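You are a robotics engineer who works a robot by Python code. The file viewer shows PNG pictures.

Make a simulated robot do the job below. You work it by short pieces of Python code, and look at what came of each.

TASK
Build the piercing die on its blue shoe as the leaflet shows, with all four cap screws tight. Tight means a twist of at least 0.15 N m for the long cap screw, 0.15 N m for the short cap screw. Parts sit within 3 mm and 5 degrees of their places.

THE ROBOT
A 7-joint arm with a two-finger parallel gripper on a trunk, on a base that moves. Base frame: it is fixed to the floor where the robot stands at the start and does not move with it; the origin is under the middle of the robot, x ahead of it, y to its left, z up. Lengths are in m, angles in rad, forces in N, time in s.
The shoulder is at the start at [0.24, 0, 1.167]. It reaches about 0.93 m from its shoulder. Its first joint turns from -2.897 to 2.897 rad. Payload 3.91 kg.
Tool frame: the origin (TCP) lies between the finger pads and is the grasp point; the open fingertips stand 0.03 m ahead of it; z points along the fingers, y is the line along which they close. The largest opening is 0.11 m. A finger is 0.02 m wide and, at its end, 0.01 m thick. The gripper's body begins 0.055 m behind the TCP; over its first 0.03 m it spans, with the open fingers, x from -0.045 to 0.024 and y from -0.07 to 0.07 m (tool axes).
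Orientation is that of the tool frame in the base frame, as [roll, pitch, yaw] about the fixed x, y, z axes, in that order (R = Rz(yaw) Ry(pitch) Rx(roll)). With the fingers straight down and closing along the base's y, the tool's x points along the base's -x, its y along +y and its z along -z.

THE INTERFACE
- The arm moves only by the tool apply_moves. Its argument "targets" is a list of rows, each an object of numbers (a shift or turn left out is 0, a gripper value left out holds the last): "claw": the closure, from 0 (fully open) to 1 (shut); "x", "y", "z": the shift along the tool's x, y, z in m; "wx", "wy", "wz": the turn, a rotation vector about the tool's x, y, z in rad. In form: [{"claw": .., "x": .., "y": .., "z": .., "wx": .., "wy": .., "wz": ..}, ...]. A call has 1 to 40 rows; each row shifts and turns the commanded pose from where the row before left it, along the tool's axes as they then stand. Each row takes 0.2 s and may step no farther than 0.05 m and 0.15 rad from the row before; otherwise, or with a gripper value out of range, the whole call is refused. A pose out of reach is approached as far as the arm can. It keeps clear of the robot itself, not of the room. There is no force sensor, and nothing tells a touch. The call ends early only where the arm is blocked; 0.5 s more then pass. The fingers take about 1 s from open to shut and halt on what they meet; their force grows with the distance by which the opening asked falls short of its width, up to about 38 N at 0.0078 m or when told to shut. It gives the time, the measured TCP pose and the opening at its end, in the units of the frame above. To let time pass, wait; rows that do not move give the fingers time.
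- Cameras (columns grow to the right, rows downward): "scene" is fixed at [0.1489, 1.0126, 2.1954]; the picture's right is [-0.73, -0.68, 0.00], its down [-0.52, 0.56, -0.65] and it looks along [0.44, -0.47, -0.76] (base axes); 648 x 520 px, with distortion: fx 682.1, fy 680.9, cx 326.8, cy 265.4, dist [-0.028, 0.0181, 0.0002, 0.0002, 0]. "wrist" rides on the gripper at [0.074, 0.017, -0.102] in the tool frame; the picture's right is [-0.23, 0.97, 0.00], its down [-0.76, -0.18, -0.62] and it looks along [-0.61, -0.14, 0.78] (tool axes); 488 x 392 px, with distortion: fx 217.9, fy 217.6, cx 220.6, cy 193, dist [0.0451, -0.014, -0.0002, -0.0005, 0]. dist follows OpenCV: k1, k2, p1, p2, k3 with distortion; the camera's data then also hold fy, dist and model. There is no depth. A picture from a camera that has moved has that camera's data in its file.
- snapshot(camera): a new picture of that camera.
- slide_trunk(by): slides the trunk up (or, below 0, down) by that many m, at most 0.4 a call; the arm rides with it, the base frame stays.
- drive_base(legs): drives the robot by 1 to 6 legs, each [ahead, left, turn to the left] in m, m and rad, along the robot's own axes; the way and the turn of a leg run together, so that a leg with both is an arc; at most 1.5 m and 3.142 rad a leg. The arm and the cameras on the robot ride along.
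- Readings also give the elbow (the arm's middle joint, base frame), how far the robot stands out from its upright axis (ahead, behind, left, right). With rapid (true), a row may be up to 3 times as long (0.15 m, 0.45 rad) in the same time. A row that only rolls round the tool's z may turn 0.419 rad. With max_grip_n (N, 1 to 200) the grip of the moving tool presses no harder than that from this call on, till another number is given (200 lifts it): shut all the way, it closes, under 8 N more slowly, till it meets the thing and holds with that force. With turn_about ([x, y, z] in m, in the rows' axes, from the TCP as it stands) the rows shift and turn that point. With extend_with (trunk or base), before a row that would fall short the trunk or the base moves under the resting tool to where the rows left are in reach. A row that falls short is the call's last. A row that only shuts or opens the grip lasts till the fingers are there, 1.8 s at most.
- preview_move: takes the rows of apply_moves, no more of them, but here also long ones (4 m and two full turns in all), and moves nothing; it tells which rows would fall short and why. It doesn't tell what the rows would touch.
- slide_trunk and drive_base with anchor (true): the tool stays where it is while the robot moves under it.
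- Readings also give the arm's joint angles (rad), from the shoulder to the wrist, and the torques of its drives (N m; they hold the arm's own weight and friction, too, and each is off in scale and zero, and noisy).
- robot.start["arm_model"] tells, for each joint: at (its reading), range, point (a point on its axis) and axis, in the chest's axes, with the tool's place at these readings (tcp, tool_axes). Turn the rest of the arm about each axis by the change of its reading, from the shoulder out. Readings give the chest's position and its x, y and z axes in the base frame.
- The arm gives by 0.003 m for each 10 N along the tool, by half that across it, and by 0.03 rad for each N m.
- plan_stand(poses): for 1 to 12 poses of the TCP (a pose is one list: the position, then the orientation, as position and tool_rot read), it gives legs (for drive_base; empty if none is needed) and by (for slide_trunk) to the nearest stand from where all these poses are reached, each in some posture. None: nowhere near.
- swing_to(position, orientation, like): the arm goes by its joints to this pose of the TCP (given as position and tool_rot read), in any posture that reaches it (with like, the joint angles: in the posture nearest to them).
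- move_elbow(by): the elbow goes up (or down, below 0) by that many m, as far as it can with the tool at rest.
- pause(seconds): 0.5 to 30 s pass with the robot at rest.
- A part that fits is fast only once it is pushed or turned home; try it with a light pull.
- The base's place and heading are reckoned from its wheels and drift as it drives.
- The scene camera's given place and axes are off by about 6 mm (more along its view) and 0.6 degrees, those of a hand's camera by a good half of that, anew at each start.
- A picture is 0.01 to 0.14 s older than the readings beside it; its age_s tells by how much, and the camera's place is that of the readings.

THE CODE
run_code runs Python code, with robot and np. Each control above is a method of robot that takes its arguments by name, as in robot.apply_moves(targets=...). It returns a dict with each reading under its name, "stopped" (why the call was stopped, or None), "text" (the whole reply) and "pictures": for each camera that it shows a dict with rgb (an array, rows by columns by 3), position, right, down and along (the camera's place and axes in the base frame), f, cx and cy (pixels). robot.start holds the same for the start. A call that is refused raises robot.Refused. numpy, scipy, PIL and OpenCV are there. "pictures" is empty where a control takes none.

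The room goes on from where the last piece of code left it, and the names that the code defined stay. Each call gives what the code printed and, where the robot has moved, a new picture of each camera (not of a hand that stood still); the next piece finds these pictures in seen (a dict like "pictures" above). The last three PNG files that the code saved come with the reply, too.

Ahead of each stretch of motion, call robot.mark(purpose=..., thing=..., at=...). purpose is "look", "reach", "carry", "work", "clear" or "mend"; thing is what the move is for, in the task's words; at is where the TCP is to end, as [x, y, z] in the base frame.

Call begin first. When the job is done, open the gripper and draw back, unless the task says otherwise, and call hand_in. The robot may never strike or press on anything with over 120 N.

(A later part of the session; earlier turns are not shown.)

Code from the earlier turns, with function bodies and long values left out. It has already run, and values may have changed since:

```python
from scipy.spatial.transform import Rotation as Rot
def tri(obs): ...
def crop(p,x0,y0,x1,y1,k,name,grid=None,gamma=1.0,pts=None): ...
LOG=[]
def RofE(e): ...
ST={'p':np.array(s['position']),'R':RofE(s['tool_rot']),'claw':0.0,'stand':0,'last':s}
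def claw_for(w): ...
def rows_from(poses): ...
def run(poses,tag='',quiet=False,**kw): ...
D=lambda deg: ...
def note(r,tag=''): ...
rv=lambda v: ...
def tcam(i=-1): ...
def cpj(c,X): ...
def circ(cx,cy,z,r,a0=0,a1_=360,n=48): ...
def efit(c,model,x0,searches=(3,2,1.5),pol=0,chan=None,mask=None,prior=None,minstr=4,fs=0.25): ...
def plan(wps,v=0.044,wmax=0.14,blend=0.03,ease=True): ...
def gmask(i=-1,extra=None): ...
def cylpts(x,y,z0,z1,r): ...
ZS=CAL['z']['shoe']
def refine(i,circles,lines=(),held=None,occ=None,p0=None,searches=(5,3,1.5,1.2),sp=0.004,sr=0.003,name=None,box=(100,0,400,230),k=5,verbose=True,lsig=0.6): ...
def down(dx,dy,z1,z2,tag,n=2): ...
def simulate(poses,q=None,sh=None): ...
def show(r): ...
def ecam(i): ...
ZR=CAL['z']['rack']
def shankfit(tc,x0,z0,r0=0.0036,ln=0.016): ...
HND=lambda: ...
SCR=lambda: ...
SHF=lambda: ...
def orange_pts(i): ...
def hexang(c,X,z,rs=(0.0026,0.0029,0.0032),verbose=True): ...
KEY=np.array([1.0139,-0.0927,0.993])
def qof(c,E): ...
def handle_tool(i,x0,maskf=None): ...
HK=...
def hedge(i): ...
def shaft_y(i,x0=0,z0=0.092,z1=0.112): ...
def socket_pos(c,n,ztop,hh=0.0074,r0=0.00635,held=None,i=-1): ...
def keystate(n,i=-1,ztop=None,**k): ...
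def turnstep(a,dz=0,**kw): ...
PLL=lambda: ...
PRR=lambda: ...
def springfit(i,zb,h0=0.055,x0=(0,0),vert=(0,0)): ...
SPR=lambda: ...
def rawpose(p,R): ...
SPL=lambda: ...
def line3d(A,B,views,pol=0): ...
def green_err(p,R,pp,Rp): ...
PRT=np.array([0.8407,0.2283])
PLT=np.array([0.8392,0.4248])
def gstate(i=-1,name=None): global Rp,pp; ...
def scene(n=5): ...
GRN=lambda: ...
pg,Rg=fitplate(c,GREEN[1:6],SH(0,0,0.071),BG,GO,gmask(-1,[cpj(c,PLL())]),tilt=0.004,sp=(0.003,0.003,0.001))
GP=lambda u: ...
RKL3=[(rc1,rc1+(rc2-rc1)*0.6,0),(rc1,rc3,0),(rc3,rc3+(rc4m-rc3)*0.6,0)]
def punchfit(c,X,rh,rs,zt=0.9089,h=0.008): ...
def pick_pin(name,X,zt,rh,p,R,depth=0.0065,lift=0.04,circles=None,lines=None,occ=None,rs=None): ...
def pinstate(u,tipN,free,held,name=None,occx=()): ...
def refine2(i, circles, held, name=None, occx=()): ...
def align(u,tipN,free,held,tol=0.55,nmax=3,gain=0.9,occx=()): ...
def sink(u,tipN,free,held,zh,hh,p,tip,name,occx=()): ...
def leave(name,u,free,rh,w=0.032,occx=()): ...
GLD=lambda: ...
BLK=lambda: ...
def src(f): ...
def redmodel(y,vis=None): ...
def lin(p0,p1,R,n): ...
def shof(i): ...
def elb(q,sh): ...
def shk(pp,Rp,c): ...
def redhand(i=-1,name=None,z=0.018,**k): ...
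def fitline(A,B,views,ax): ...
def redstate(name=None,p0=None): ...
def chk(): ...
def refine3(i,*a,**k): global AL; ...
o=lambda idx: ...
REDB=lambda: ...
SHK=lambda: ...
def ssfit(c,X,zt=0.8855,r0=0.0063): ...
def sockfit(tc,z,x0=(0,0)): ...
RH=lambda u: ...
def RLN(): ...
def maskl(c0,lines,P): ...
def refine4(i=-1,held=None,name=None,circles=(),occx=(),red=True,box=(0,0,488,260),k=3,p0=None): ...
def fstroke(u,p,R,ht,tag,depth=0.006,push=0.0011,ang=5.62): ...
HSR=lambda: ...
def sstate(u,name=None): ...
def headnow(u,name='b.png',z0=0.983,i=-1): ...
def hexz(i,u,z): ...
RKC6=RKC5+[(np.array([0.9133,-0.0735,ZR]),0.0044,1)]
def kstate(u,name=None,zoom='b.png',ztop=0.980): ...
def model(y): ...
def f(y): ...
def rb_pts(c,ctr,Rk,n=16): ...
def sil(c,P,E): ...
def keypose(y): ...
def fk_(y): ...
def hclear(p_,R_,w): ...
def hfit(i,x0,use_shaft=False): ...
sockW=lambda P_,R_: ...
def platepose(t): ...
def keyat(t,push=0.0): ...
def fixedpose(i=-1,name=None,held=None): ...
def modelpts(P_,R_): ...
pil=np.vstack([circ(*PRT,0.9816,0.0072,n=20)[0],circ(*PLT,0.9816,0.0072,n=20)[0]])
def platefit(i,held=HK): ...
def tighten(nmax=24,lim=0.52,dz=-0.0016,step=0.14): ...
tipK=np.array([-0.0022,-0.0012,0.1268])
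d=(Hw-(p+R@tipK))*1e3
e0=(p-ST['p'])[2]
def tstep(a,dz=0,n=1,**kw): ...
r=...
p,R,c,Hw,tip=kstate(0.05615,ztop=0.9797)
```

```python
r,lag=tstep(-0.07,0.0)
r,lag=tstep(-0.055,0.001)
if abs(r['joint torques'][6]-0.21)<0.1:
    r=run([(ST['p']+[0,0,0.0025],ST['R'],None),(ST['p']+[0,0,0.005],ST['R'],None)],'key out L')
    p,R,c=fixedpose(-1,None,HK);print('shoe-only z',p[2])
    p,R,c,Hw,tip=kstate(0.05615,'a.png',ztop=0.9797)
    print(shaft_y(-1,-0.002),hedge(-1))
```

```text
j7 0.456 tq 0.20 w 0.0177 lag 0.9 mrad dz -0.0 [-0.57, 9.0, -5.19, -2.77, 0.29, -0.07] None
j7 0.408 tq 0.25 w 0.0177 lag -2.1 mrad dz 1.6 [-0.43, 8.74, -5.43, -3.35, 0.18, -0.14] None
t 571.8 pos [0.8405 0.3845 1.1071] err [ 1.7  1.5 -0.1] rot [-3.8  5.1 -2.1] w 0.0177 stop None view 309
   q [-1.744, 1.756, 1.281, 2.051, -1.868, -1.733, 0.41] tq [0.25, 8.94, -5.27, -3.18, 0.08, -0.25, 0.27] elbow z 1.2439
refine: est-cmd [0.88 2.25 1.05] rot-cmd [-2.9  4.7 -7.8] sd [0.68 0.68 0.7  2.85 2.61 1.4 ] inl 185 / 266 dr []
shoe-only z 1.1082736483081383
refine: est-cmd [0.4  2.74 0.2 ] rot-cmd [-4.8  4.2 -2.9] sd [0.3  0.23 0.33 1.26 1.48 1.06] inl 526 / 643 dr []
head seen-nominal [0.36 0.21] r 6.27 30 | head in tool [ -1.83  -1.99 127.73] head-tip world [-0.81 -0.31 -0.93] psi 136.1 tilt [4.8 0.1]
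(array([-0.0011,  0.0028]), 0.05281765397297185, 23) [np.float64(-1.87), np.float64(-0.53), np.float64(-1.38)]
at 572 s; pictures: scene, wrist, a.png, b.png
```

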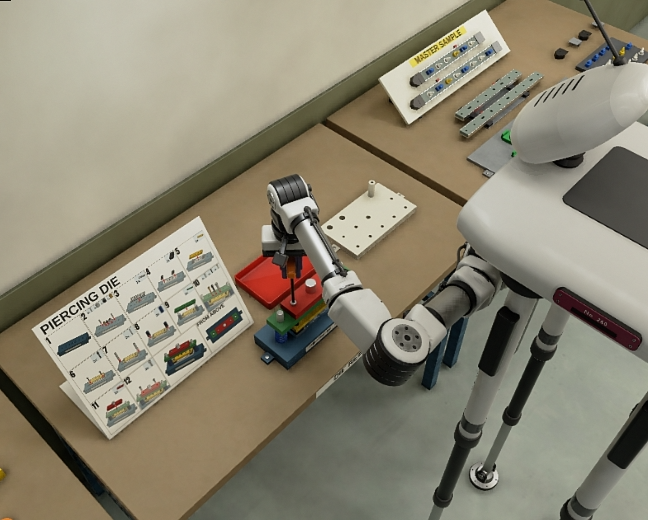

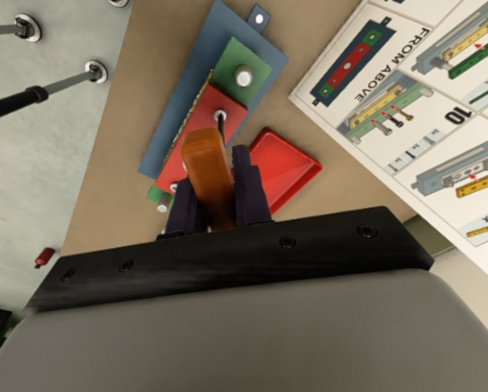

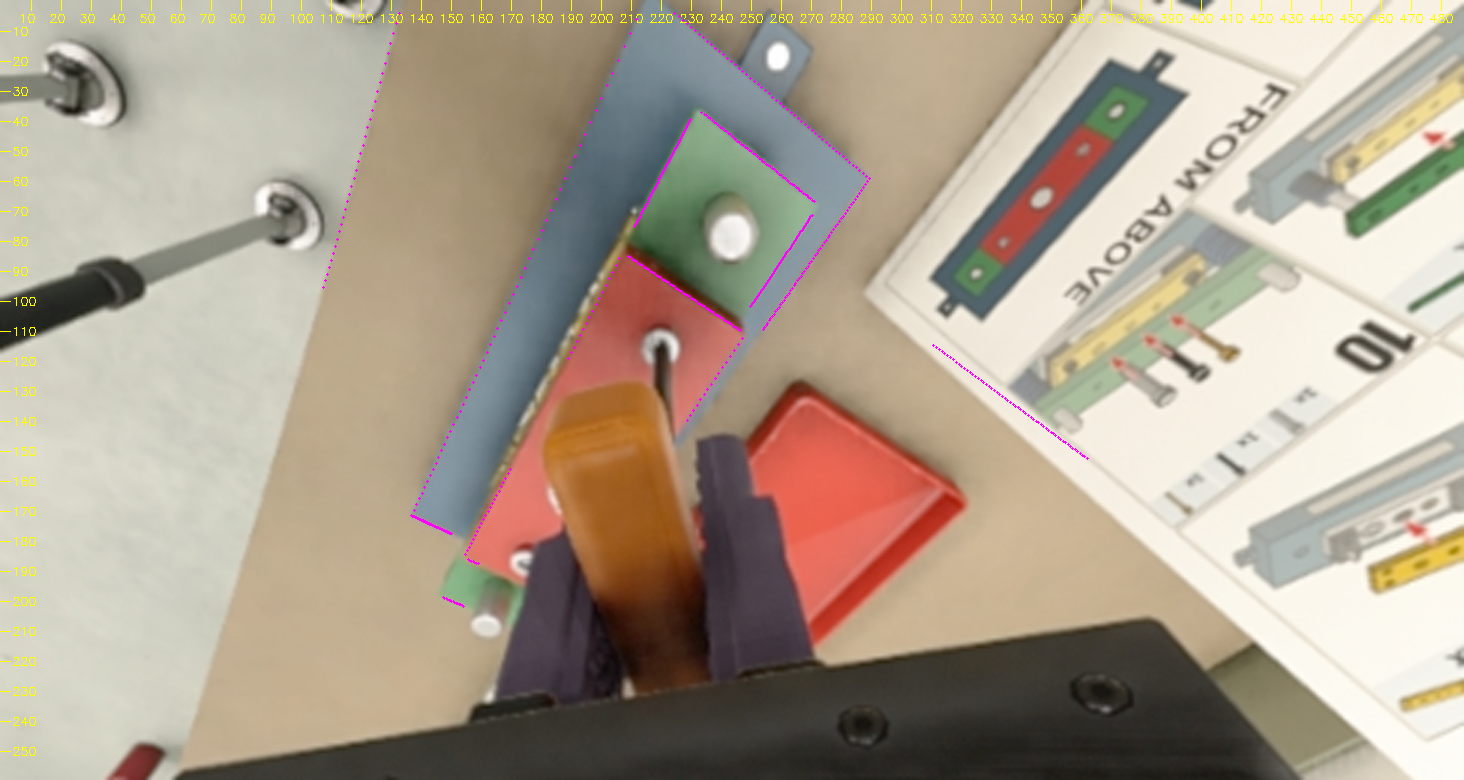

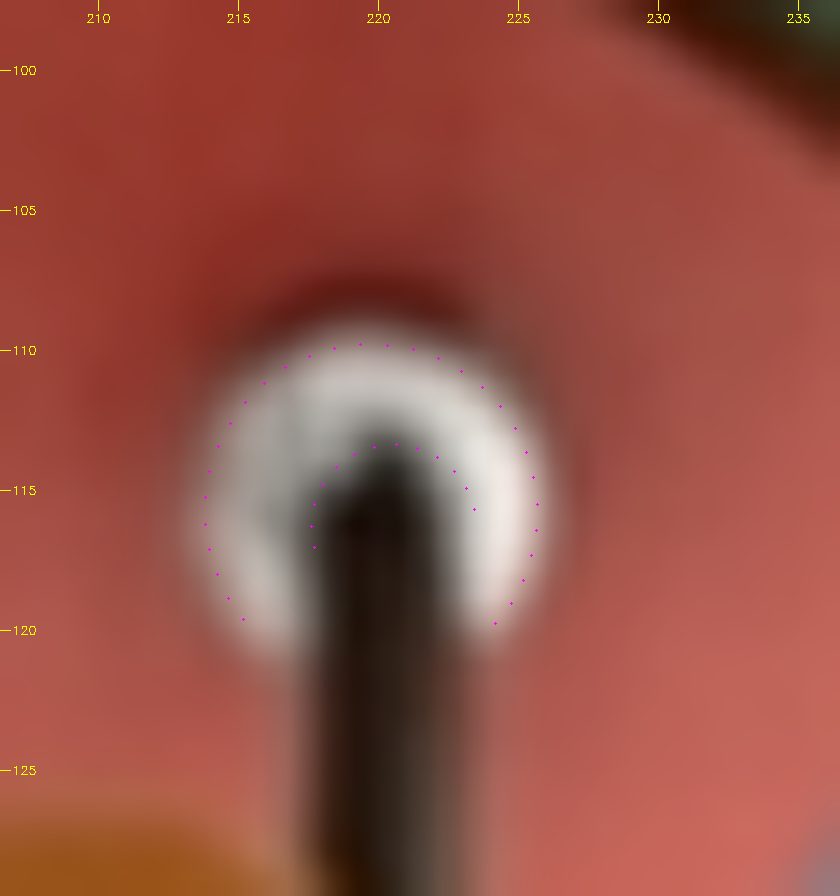

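```python
robot.mark(purpose="carry",thing="hex key",at=[1.014,-0.092,0.978])
Rt=rv([0.002,-0.006,0]);p0=ST['p'].copy()
ps=[(p0+[0,0,0.008],ST['R'],None)]
sv=dict(ST);ST['p']=ps[-1][0].copy()
ps+=plan([(p0+[0.008,0,0.022],None,None),(np.array([0.895,0.34,1.135]),Rt@D(126),None),(np.array([1.005,-0.06,1.085]),Rt@D(93),None),(np.array([1.0142,-0.0912,1.066]),Rt@D(90.6),None),(np.array([1.0142,-0.0912,1.048]),Rt@D(90.6),None)],blend=0.015)
ST['p']=sv['p'];simulate(ps);print(len(ps),[ ((x[0]+x[1]@tipK).round(3).tolist()) for x in ps])
r=run(ps,'key over holder',max_grip_n=200)
p,R,c=refine(-1,RKC6,RKL3,held=HK,occ=[lambda:cylpts(1.0138,-0.0923,ZR,0.917,0.009)],p0=LOG[-1]['p']+[-0.002,-0.001,0]);tc=tcam()
print('bore in tool',R.T@(np.array([1.0138,-0.0923,0.917])-p)*1e3,'tilt',R[:2,2]*1e3)
print(shaft_y(-1,-0.002));xx,inf=shankfit(tc,-0.002,0.1268,0.003,0.02);print('tip fit',xx,inf['rms'],inf['n']);print(hedge(-1))
crop(c,203,92,241,132,22,'b.png',5,gamma=1.2,pts=np.vstack([cpj(c,circ(1.0138,-0.0923,0.917,0.004)[0]),cpj(c,circ(1.0138,-0.0923,0.917,0.008)[0])]))
```

```text
sim q [-0.42  1.79  1.56  1.65 -1.79 -1.56  0.33] elbow [0.859 0.236 1.248] min clear [0.271 0.257 0.274 0.254 0.16  0.199] err 0.0
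15 [[0.841, 0.381, 0.988], [0.855, 0.376, 1.003], [0.886, 0.347, 1.007], [0.904, 0.31, 1.005], [0.915, 0.269, 1.0], [0.926, 0.229, 0.995], [0.937, 0.188, 0.989], [0.948, 0.148, 0.984], [0.959, 0.107, 0.979], [0.97, 0.067, 0.974], [0.981, 0.026, 0.969], [0.992, -0.014, 0.964], [1.003, -0.055, 0.959], [1.013, -0.091, 0.94], [1.014, -0.093, 0.921]]
t 575.3 pos [ 1.0152 -0.0899  1.0482] err [1.  1.3 0.2] rot [-5.   5.4  1. ] w 0.0173 stop None view 310
   q [-0.424, 1.792, 1.56, 1.646, -1.792, -1.564, 0.339] tq [-1.11, 11.38, -5.99, -2.02, 0.27, -0.12, 0.18] elbow z 1.2477
refine: est-cmd [ 0.45 -0.06  0.58] rot-cmd [-1.8  5.4  4.2] sd [0.55 0.58 0.43 2.64 2.94 1.48] inl 153 / 153 dr [ 0.    0.   -0.39  0.    0.    0.    0.    0.   -0.04 -0.19]
bore in tool [ -1.053   -0.9493 131.5766] tilt [0.6226 0.2163]
(array([-0.0014,  0.003 ]), 0.11430925420598104, 23)
tip fit [-0.0013  0.1365  0.0031  0.0025] 0.12509950625491384 35
[np.float64(-1.63), np.float64(0.24), np.float64(-1.55)]
at 575 s; pictures: scene, wrist, b.png
```

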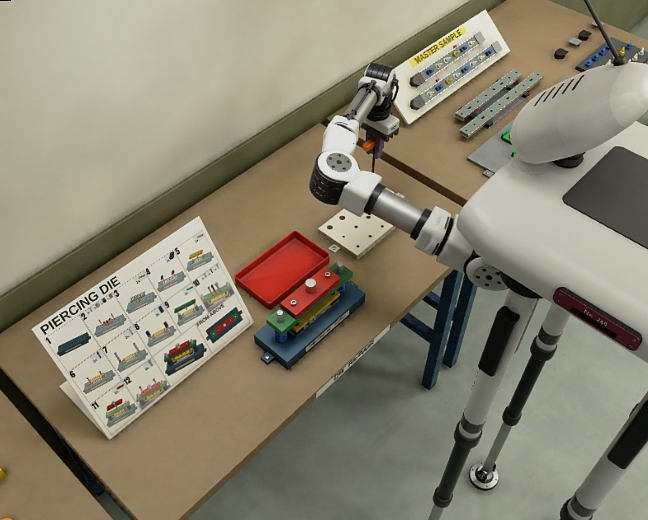

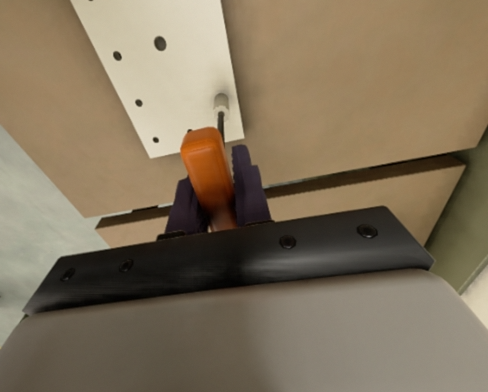

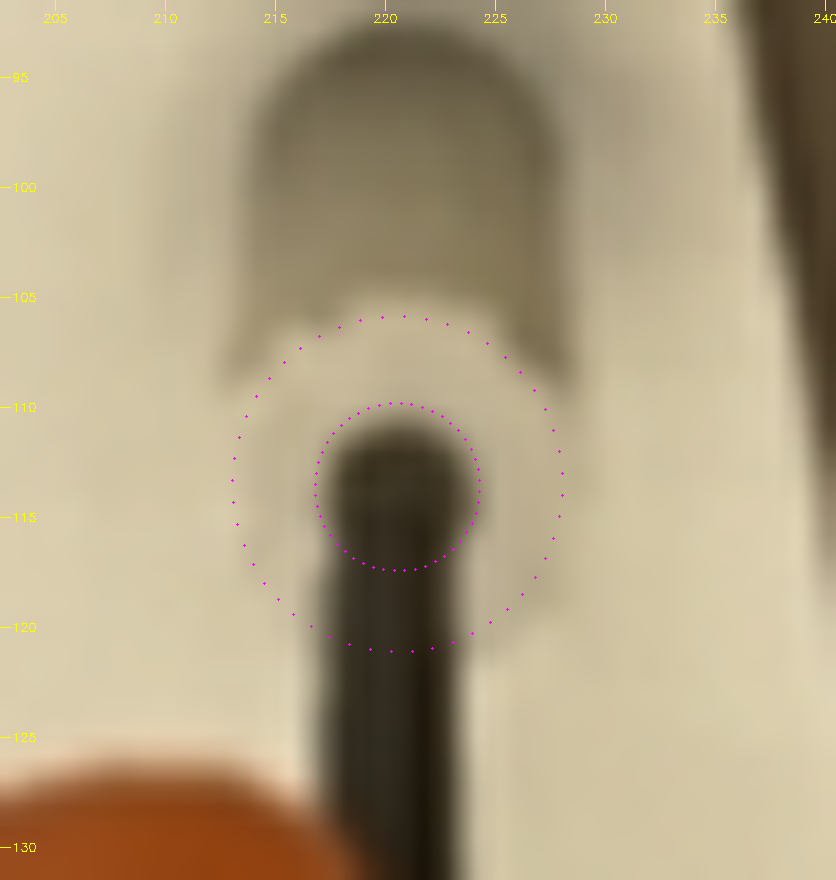

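```python
e0=(LOG[-1]['p']-ST['p'])[2]
r=down(0.4,0.6,2.5,10,'key into holder',n=2)
print('rise',((LOG[-1]['p']-ST['p'])[2]-e0)*1e3,hedge(-1))
p,R,c=refine(-1,RKC6,RKL3,held=HK,occ=[lambda:cylpts(1.0138,-0.0923,ZR,0.917,0.009)],p0=LOG[-1]['p']+[-0.001,-0.001,0])
print('bore in tool',R.T@(np.array([1.0138,-0.0923,0.917])-p)*1e3,'tilt',R[:2,2]*1e3)
crop(c,203,92,241,132,22,'b.png',5,gamma=1.2,pts=np.vstack([cpj(c,circ(1.0138,-0.0923,0.917,0.008)[0])]))
```

```text
t 576.3 pos [ 1.0161 -0.0898  1.0403] err [1.5 0.8 2.3] rot [-2.   6.6  3. ] w 0.0173 stop None view 311
   q [-0.426, 1.778, 1.569, 1.648, -1.777, -1.555, 0.34] tq [-0.55, 10.78, -5.73, -2.65, 0.18, -0.15, 0.22] elbow z 1.2438
rise 2.0999999999999908 [np.float64(-1.63), np.float64(0.19), np.float64(-1.49)]
refine: est-cmd [1.3  0.06 2.22] rot-cmd [-0.3  6.5  4.2] sd [0.52 0.54 0.43 2.55 2.94 1.46] inl 154 / 154 dr [ 0.   -0.   -0.35 -0.   -0.   -0.   -0.    0.   -0.05 -0.11]
bore in tool [ -1.9397  -2.0643 123.2207] tilt [-0.504   1.6789]
at 576 s; pictures: scene, wrist, b.png
```

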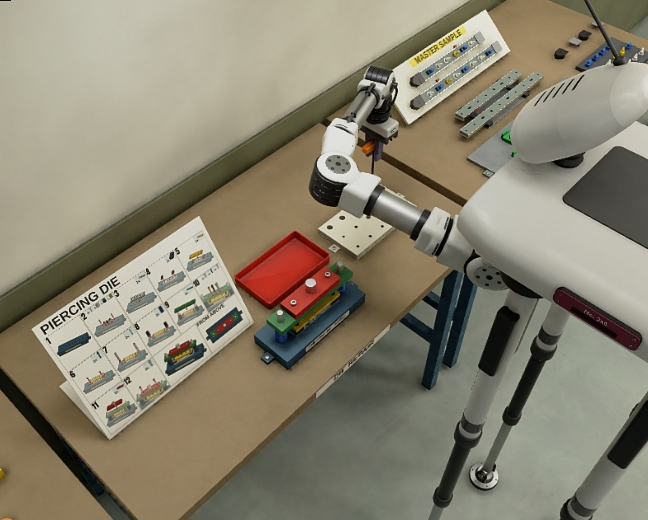

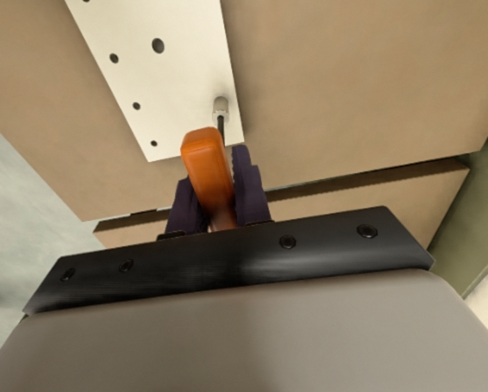

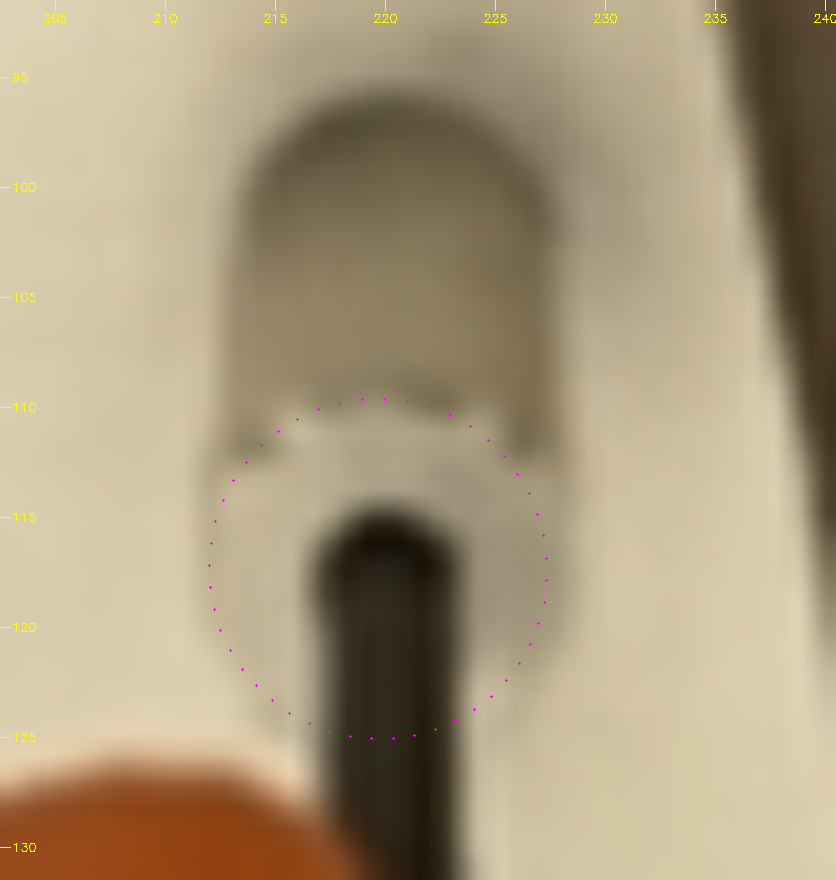

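```python
p0=ST['p'].copy();H=p[2]-0.9785
r=run([(p0+[-0.0006,-0.0002,-0.012],ST['R'],None),(p0+[-0.0009,-0.0004,-0.036],ST['R'],None),(p0+[-0.0011,-0.0006,-H+0.006],ST['R'],None),(p0+[-0.0011,-0.0006,-H],ST['R'],None)],'key home')
p,R,c=refine(-1,RKC6,RKL3,held=HK,occ=[lambda:cylpts(1.0138,-0.0923,ZR,0.917,0.009)],p0=LOG[-1]['p']+[-0.001,-0.001,0])
print(p,hedge(-1));hk=handle_tool(-1,np.r_[0,0,-0.0155,0],gmask(-1));print('handle world',p+R@hk[:3],'at start',KEY)
```

```text
t 577.6 pos [ 1.0154 -0.0888  0.9769] err [1.9 2.4 0.6] rot [-1.   4.4  1. ] w 0.0173 stop None view 312
   q [-0.419, 1.71, 1.658, 1.67, -1.7, -1.471, 0.323] tq [0.04, 10.79, -5.77, -2.04, 0.05, -0.15, 0.22] elbow z 1.2151
refine: est-cmd [ 1.11 -0.51  1.37] rot-cmd [2.8 4.1 4.5] sd [0.34 0.37 0.35 2.31 2.93 1.46] inl 152 / 152 dr [ 0.   -0.   -0.18 -0.   -0.    0.   -0.   -0.    0.03 -0.06]
[ 1.0146 -0.0917  0.9776] [np.float64(-1.68), np.float64(0.19), np.float64(-1.81)]
handle in tool [-0.0008  0.0003 -0.0158 -0.0101] med 0.27 124
handle world [ 1.0149 -0.0925  0.9934] at start [ 1.0139 -0.0927  0.993 ]
at 578 s; pictures: scene, wrist
```

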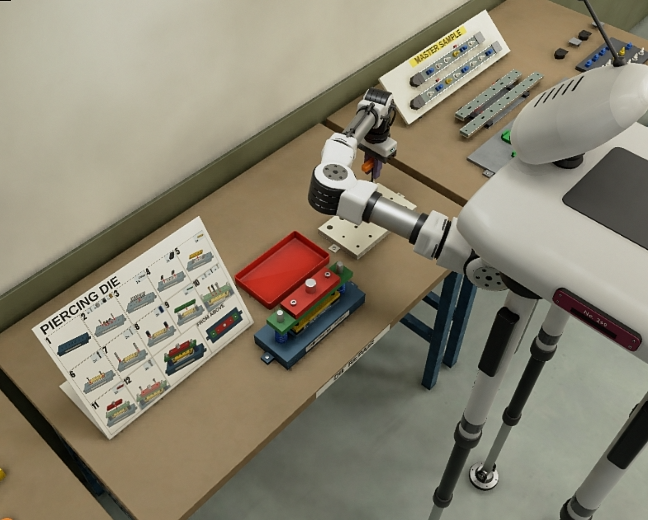

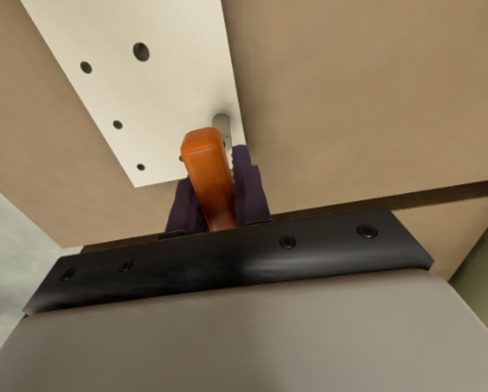

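```python
robot.mark(purpose="clear",thing="hex key",at=[0.90,-0.07,1.12])
p0=ST['p'].copy();R0=ST['R'].copy();cw=claw_for(0.05)
ps=[(p0,R0,cw),(p0,R0,None),(p0+[0,0,0.002],R0,None),(p0+[0,0,0.03],R0,None),(p0+[0,0,0.07],R0,None),(p0+[-0.015,0.003,0.105],R0,0.0),(p0+[-0.048,0.01,0.128],R0,None),(p0+[-0.088,0.018,0.139],R0,None),(p0+[-0.113,0.022,0.142],R0,None)]
r=run(ps,'done')
p,R,c=refine(-1,RKC6,RKL3,occ=[HND,SHF],p0=LOG[-1]['p']+[-0.001,-0.001,0])
s=scene(12)
def springpts(X): return np.vstack([circ(*X,z_,0.0135,n=20)[0] for z_ in (ZS,)])
crop(s,245,250,375,375,9,'a.png',10,gamma=0.7)
crop(s,245,250,375,375,9,'b.png',10,gamma=0.7,pts=cpj(s,np.vstack([modelpts(pg,Rg),pil,springpts(PRT),springpts(PLT)])))
crop(c,200,20,440,220,5,'c.png',10,pts=cpj(c,rb_pts(c,KEY,D(90.6),12)))
```

```text
t 580.7 pos [ 0.9034 -0.0655  1.1207] err [2.9 3.7 2.4] rot [1.  4.4 0. ] w 0.1098 stop None view 313
   q [-0.597, 1.913, 1.358, 1.988, -1.965, -1.62, 0.124] tq [0.78, 8.17, -5.15, -3.79, 0.01, -0.19, 0.23] elbow z 1.2959
refine: est-cmd [1.92 1.46 3.09] rot-cmd [2.8 3.3 2.1] sd [0.71 0.69 0.44 2.79 2.78 0.98] inl 198 / 198 dr [ 0.    0.09 -0.41 -0.34 -0.   -0.   -0.   -0.   -0.17 -0.24]
at 581 s; pictures: scene, wrist, a.png, b.png, c.png
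```

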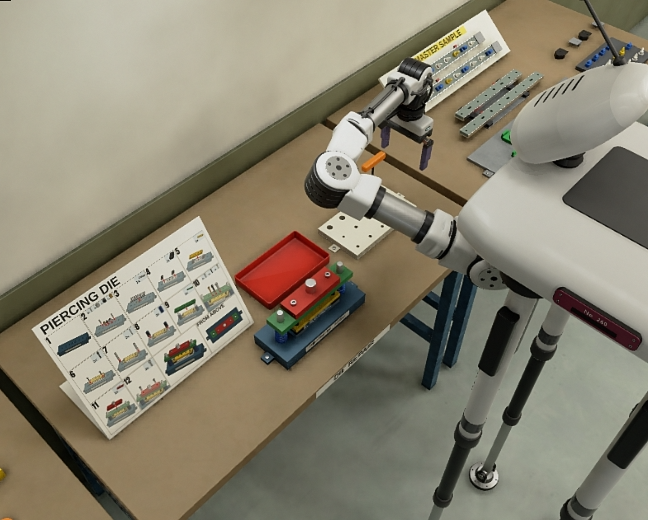

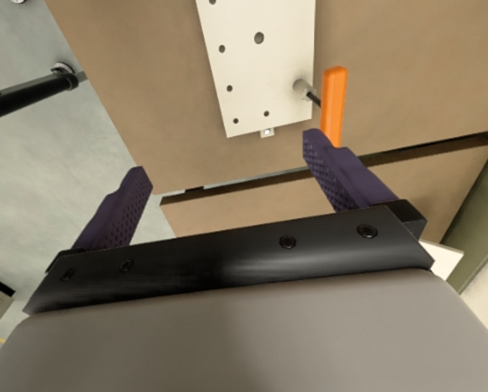

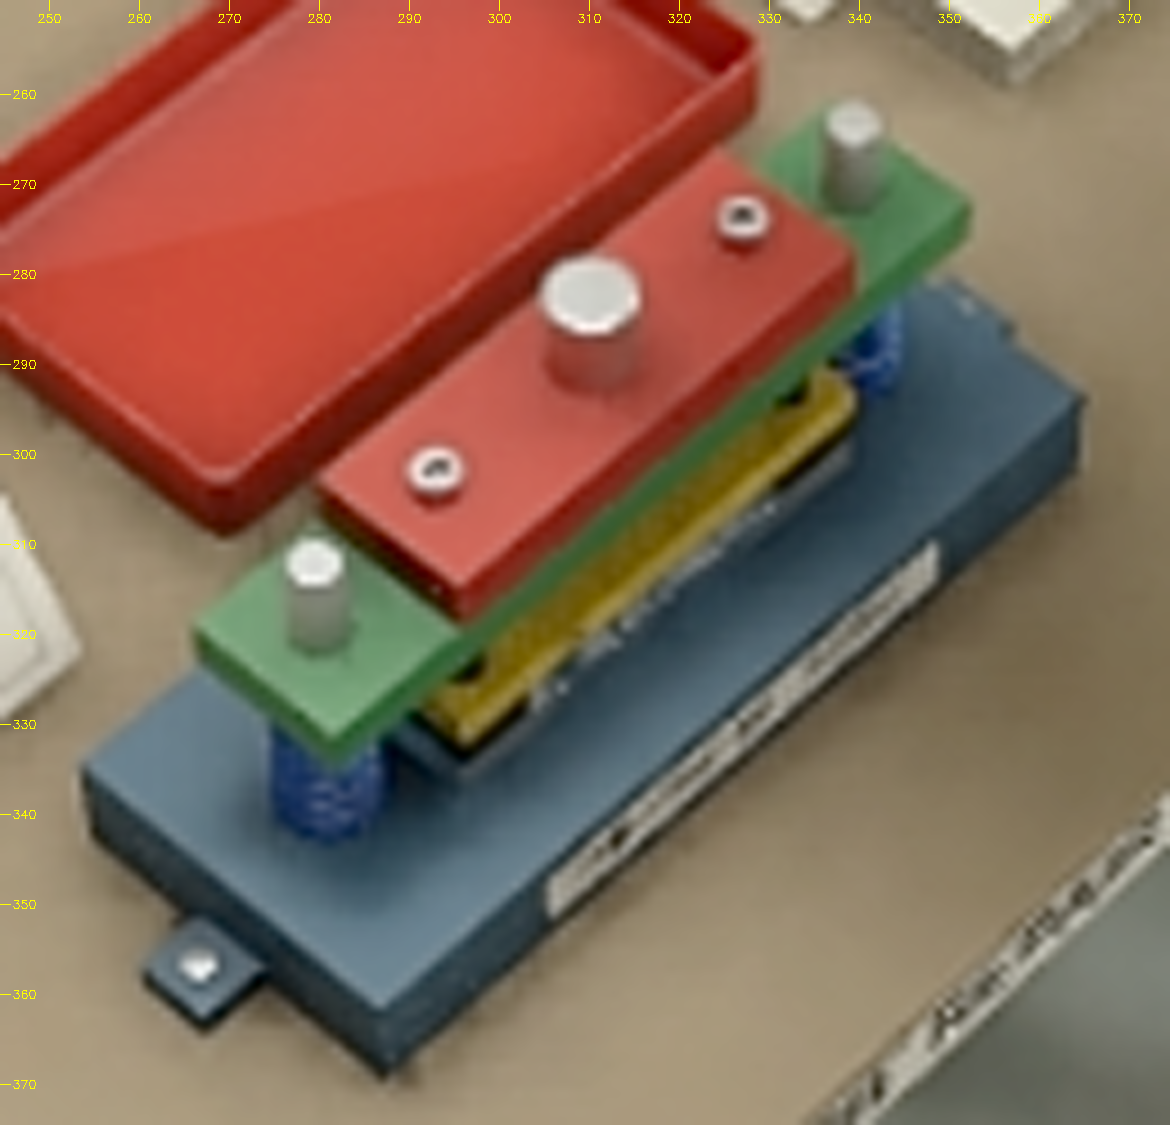

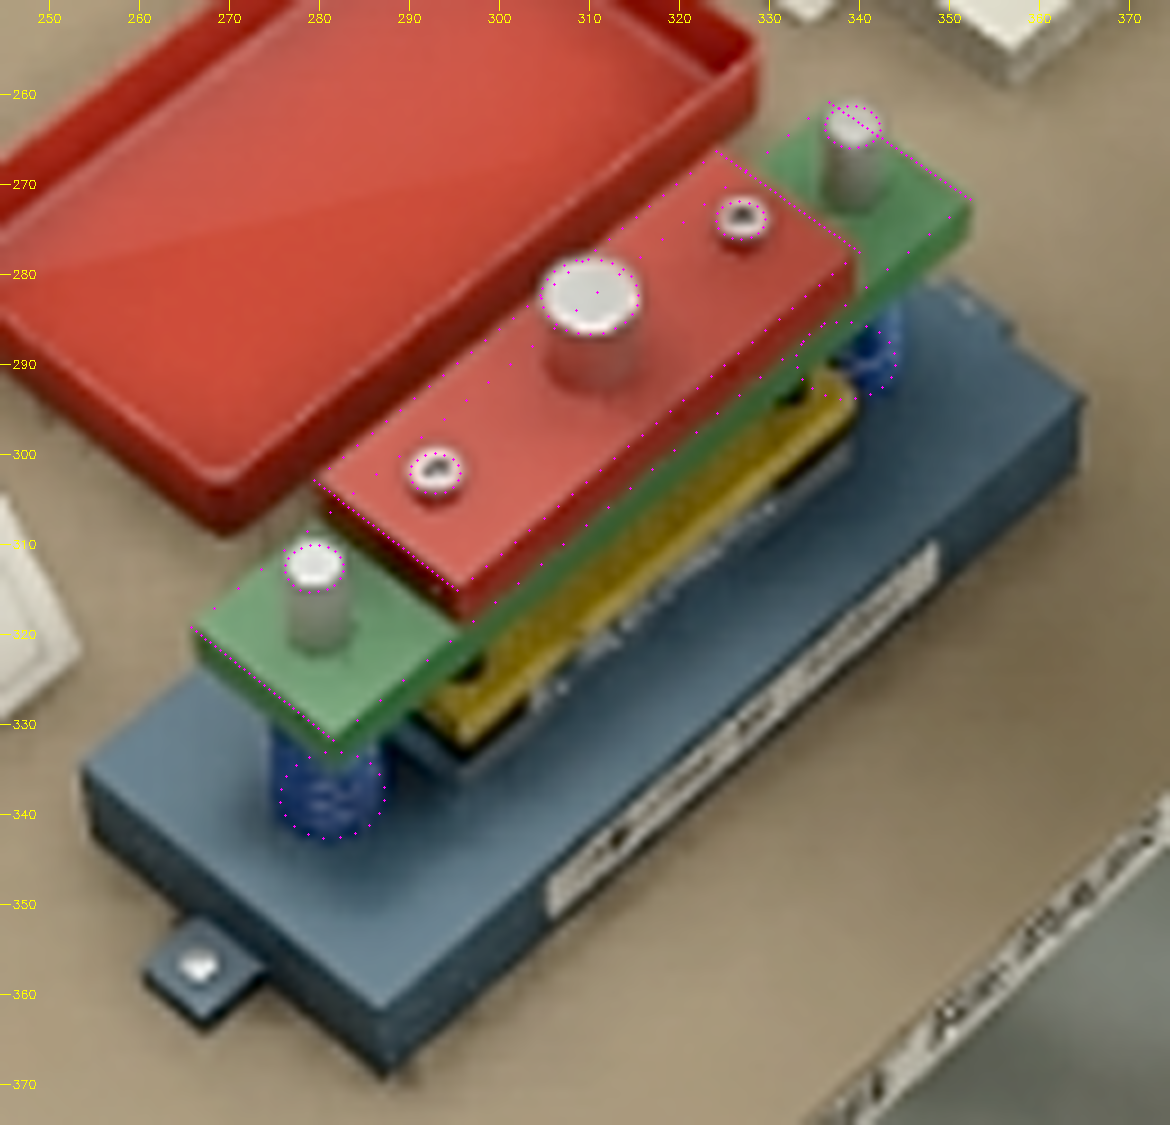

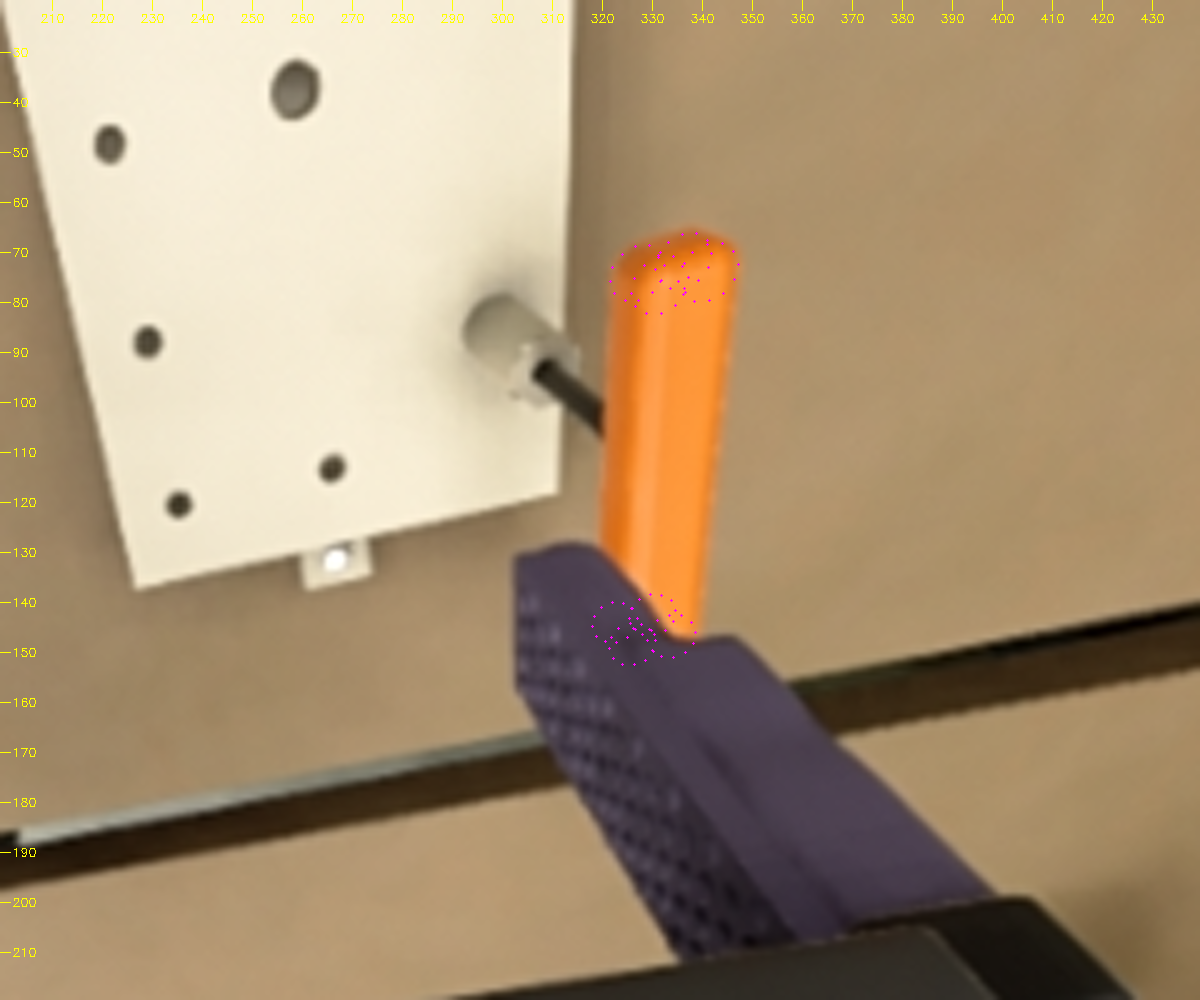

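```python
def tri_circle(X,z,r_,views):
    obs=[]
    for i in views:
        ci=ecam(i);uv=cpj(ci,[np.r_[X,z]])
        if not gmask(i,[cpj(tcam(i),HK[0])])(uv)[0]: continue
        xx,inf=efit(ci,lambda y:circ(y[0],y[1],z,y[2],n=36),[*X,r_],searches=(2,1.5),pol=-1,prior=lambda y:[(y[2]-r_)*1e3])
        if inf['n']>=22: obs.append((ci,cpj(ci,[np.r_[xx[:2],z]])[0]))
    P_,res=tri(obs);return ((P_-np.r_[X,z])*1e3).round(1),len(obs)
after=[299,300,302,303,304,305,306,307,308,309];before=[259,262,270,271,286,287,291,292,294]
for n,X,z,r_ in (('pillar R',PRT,0.9816,0.0066),('pillar L',PLT,0.9816,0.0066),('shank',pg[:2],0.9995,0.0118),('head R',GP(-0.05615)[:2],0.980,0.0062),('head L',GP(0.05615)[:2],0.980,0.0062)):
    print(n,'after',tri_circle(X,z,r_,after),'before',tri_circle(X,z,r_,before if 'head L'!=n else [286,287,291,292,294]))
```

```text
pillar R after (array([0.3, 0.6, 0.8]), 8) before (array([0.4, 0.2, 1.5]), 9)
pillar L after (array([0.1, 0.4, 0.3]), 8) before (array([-0.2,  0.3,  1. ]), 5)
shank after (array([-0.7,  0.8,  0.4]), 3) before (array([0.1, 0.3, 0.3]), 5)
head R after (array([ 0. , -0.2, -0.8]), 4) before (array([ 0. , -0. ,  0.3]), 4)
head L after (array([-30.7, -88.5, 121.6]), 1) before (array([-261.9, -620.8,  908.8]), 1)
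at 581 s; pictures: none, as the robot has not moved
```

Request:
hand_in()

```text
Handed in.
```

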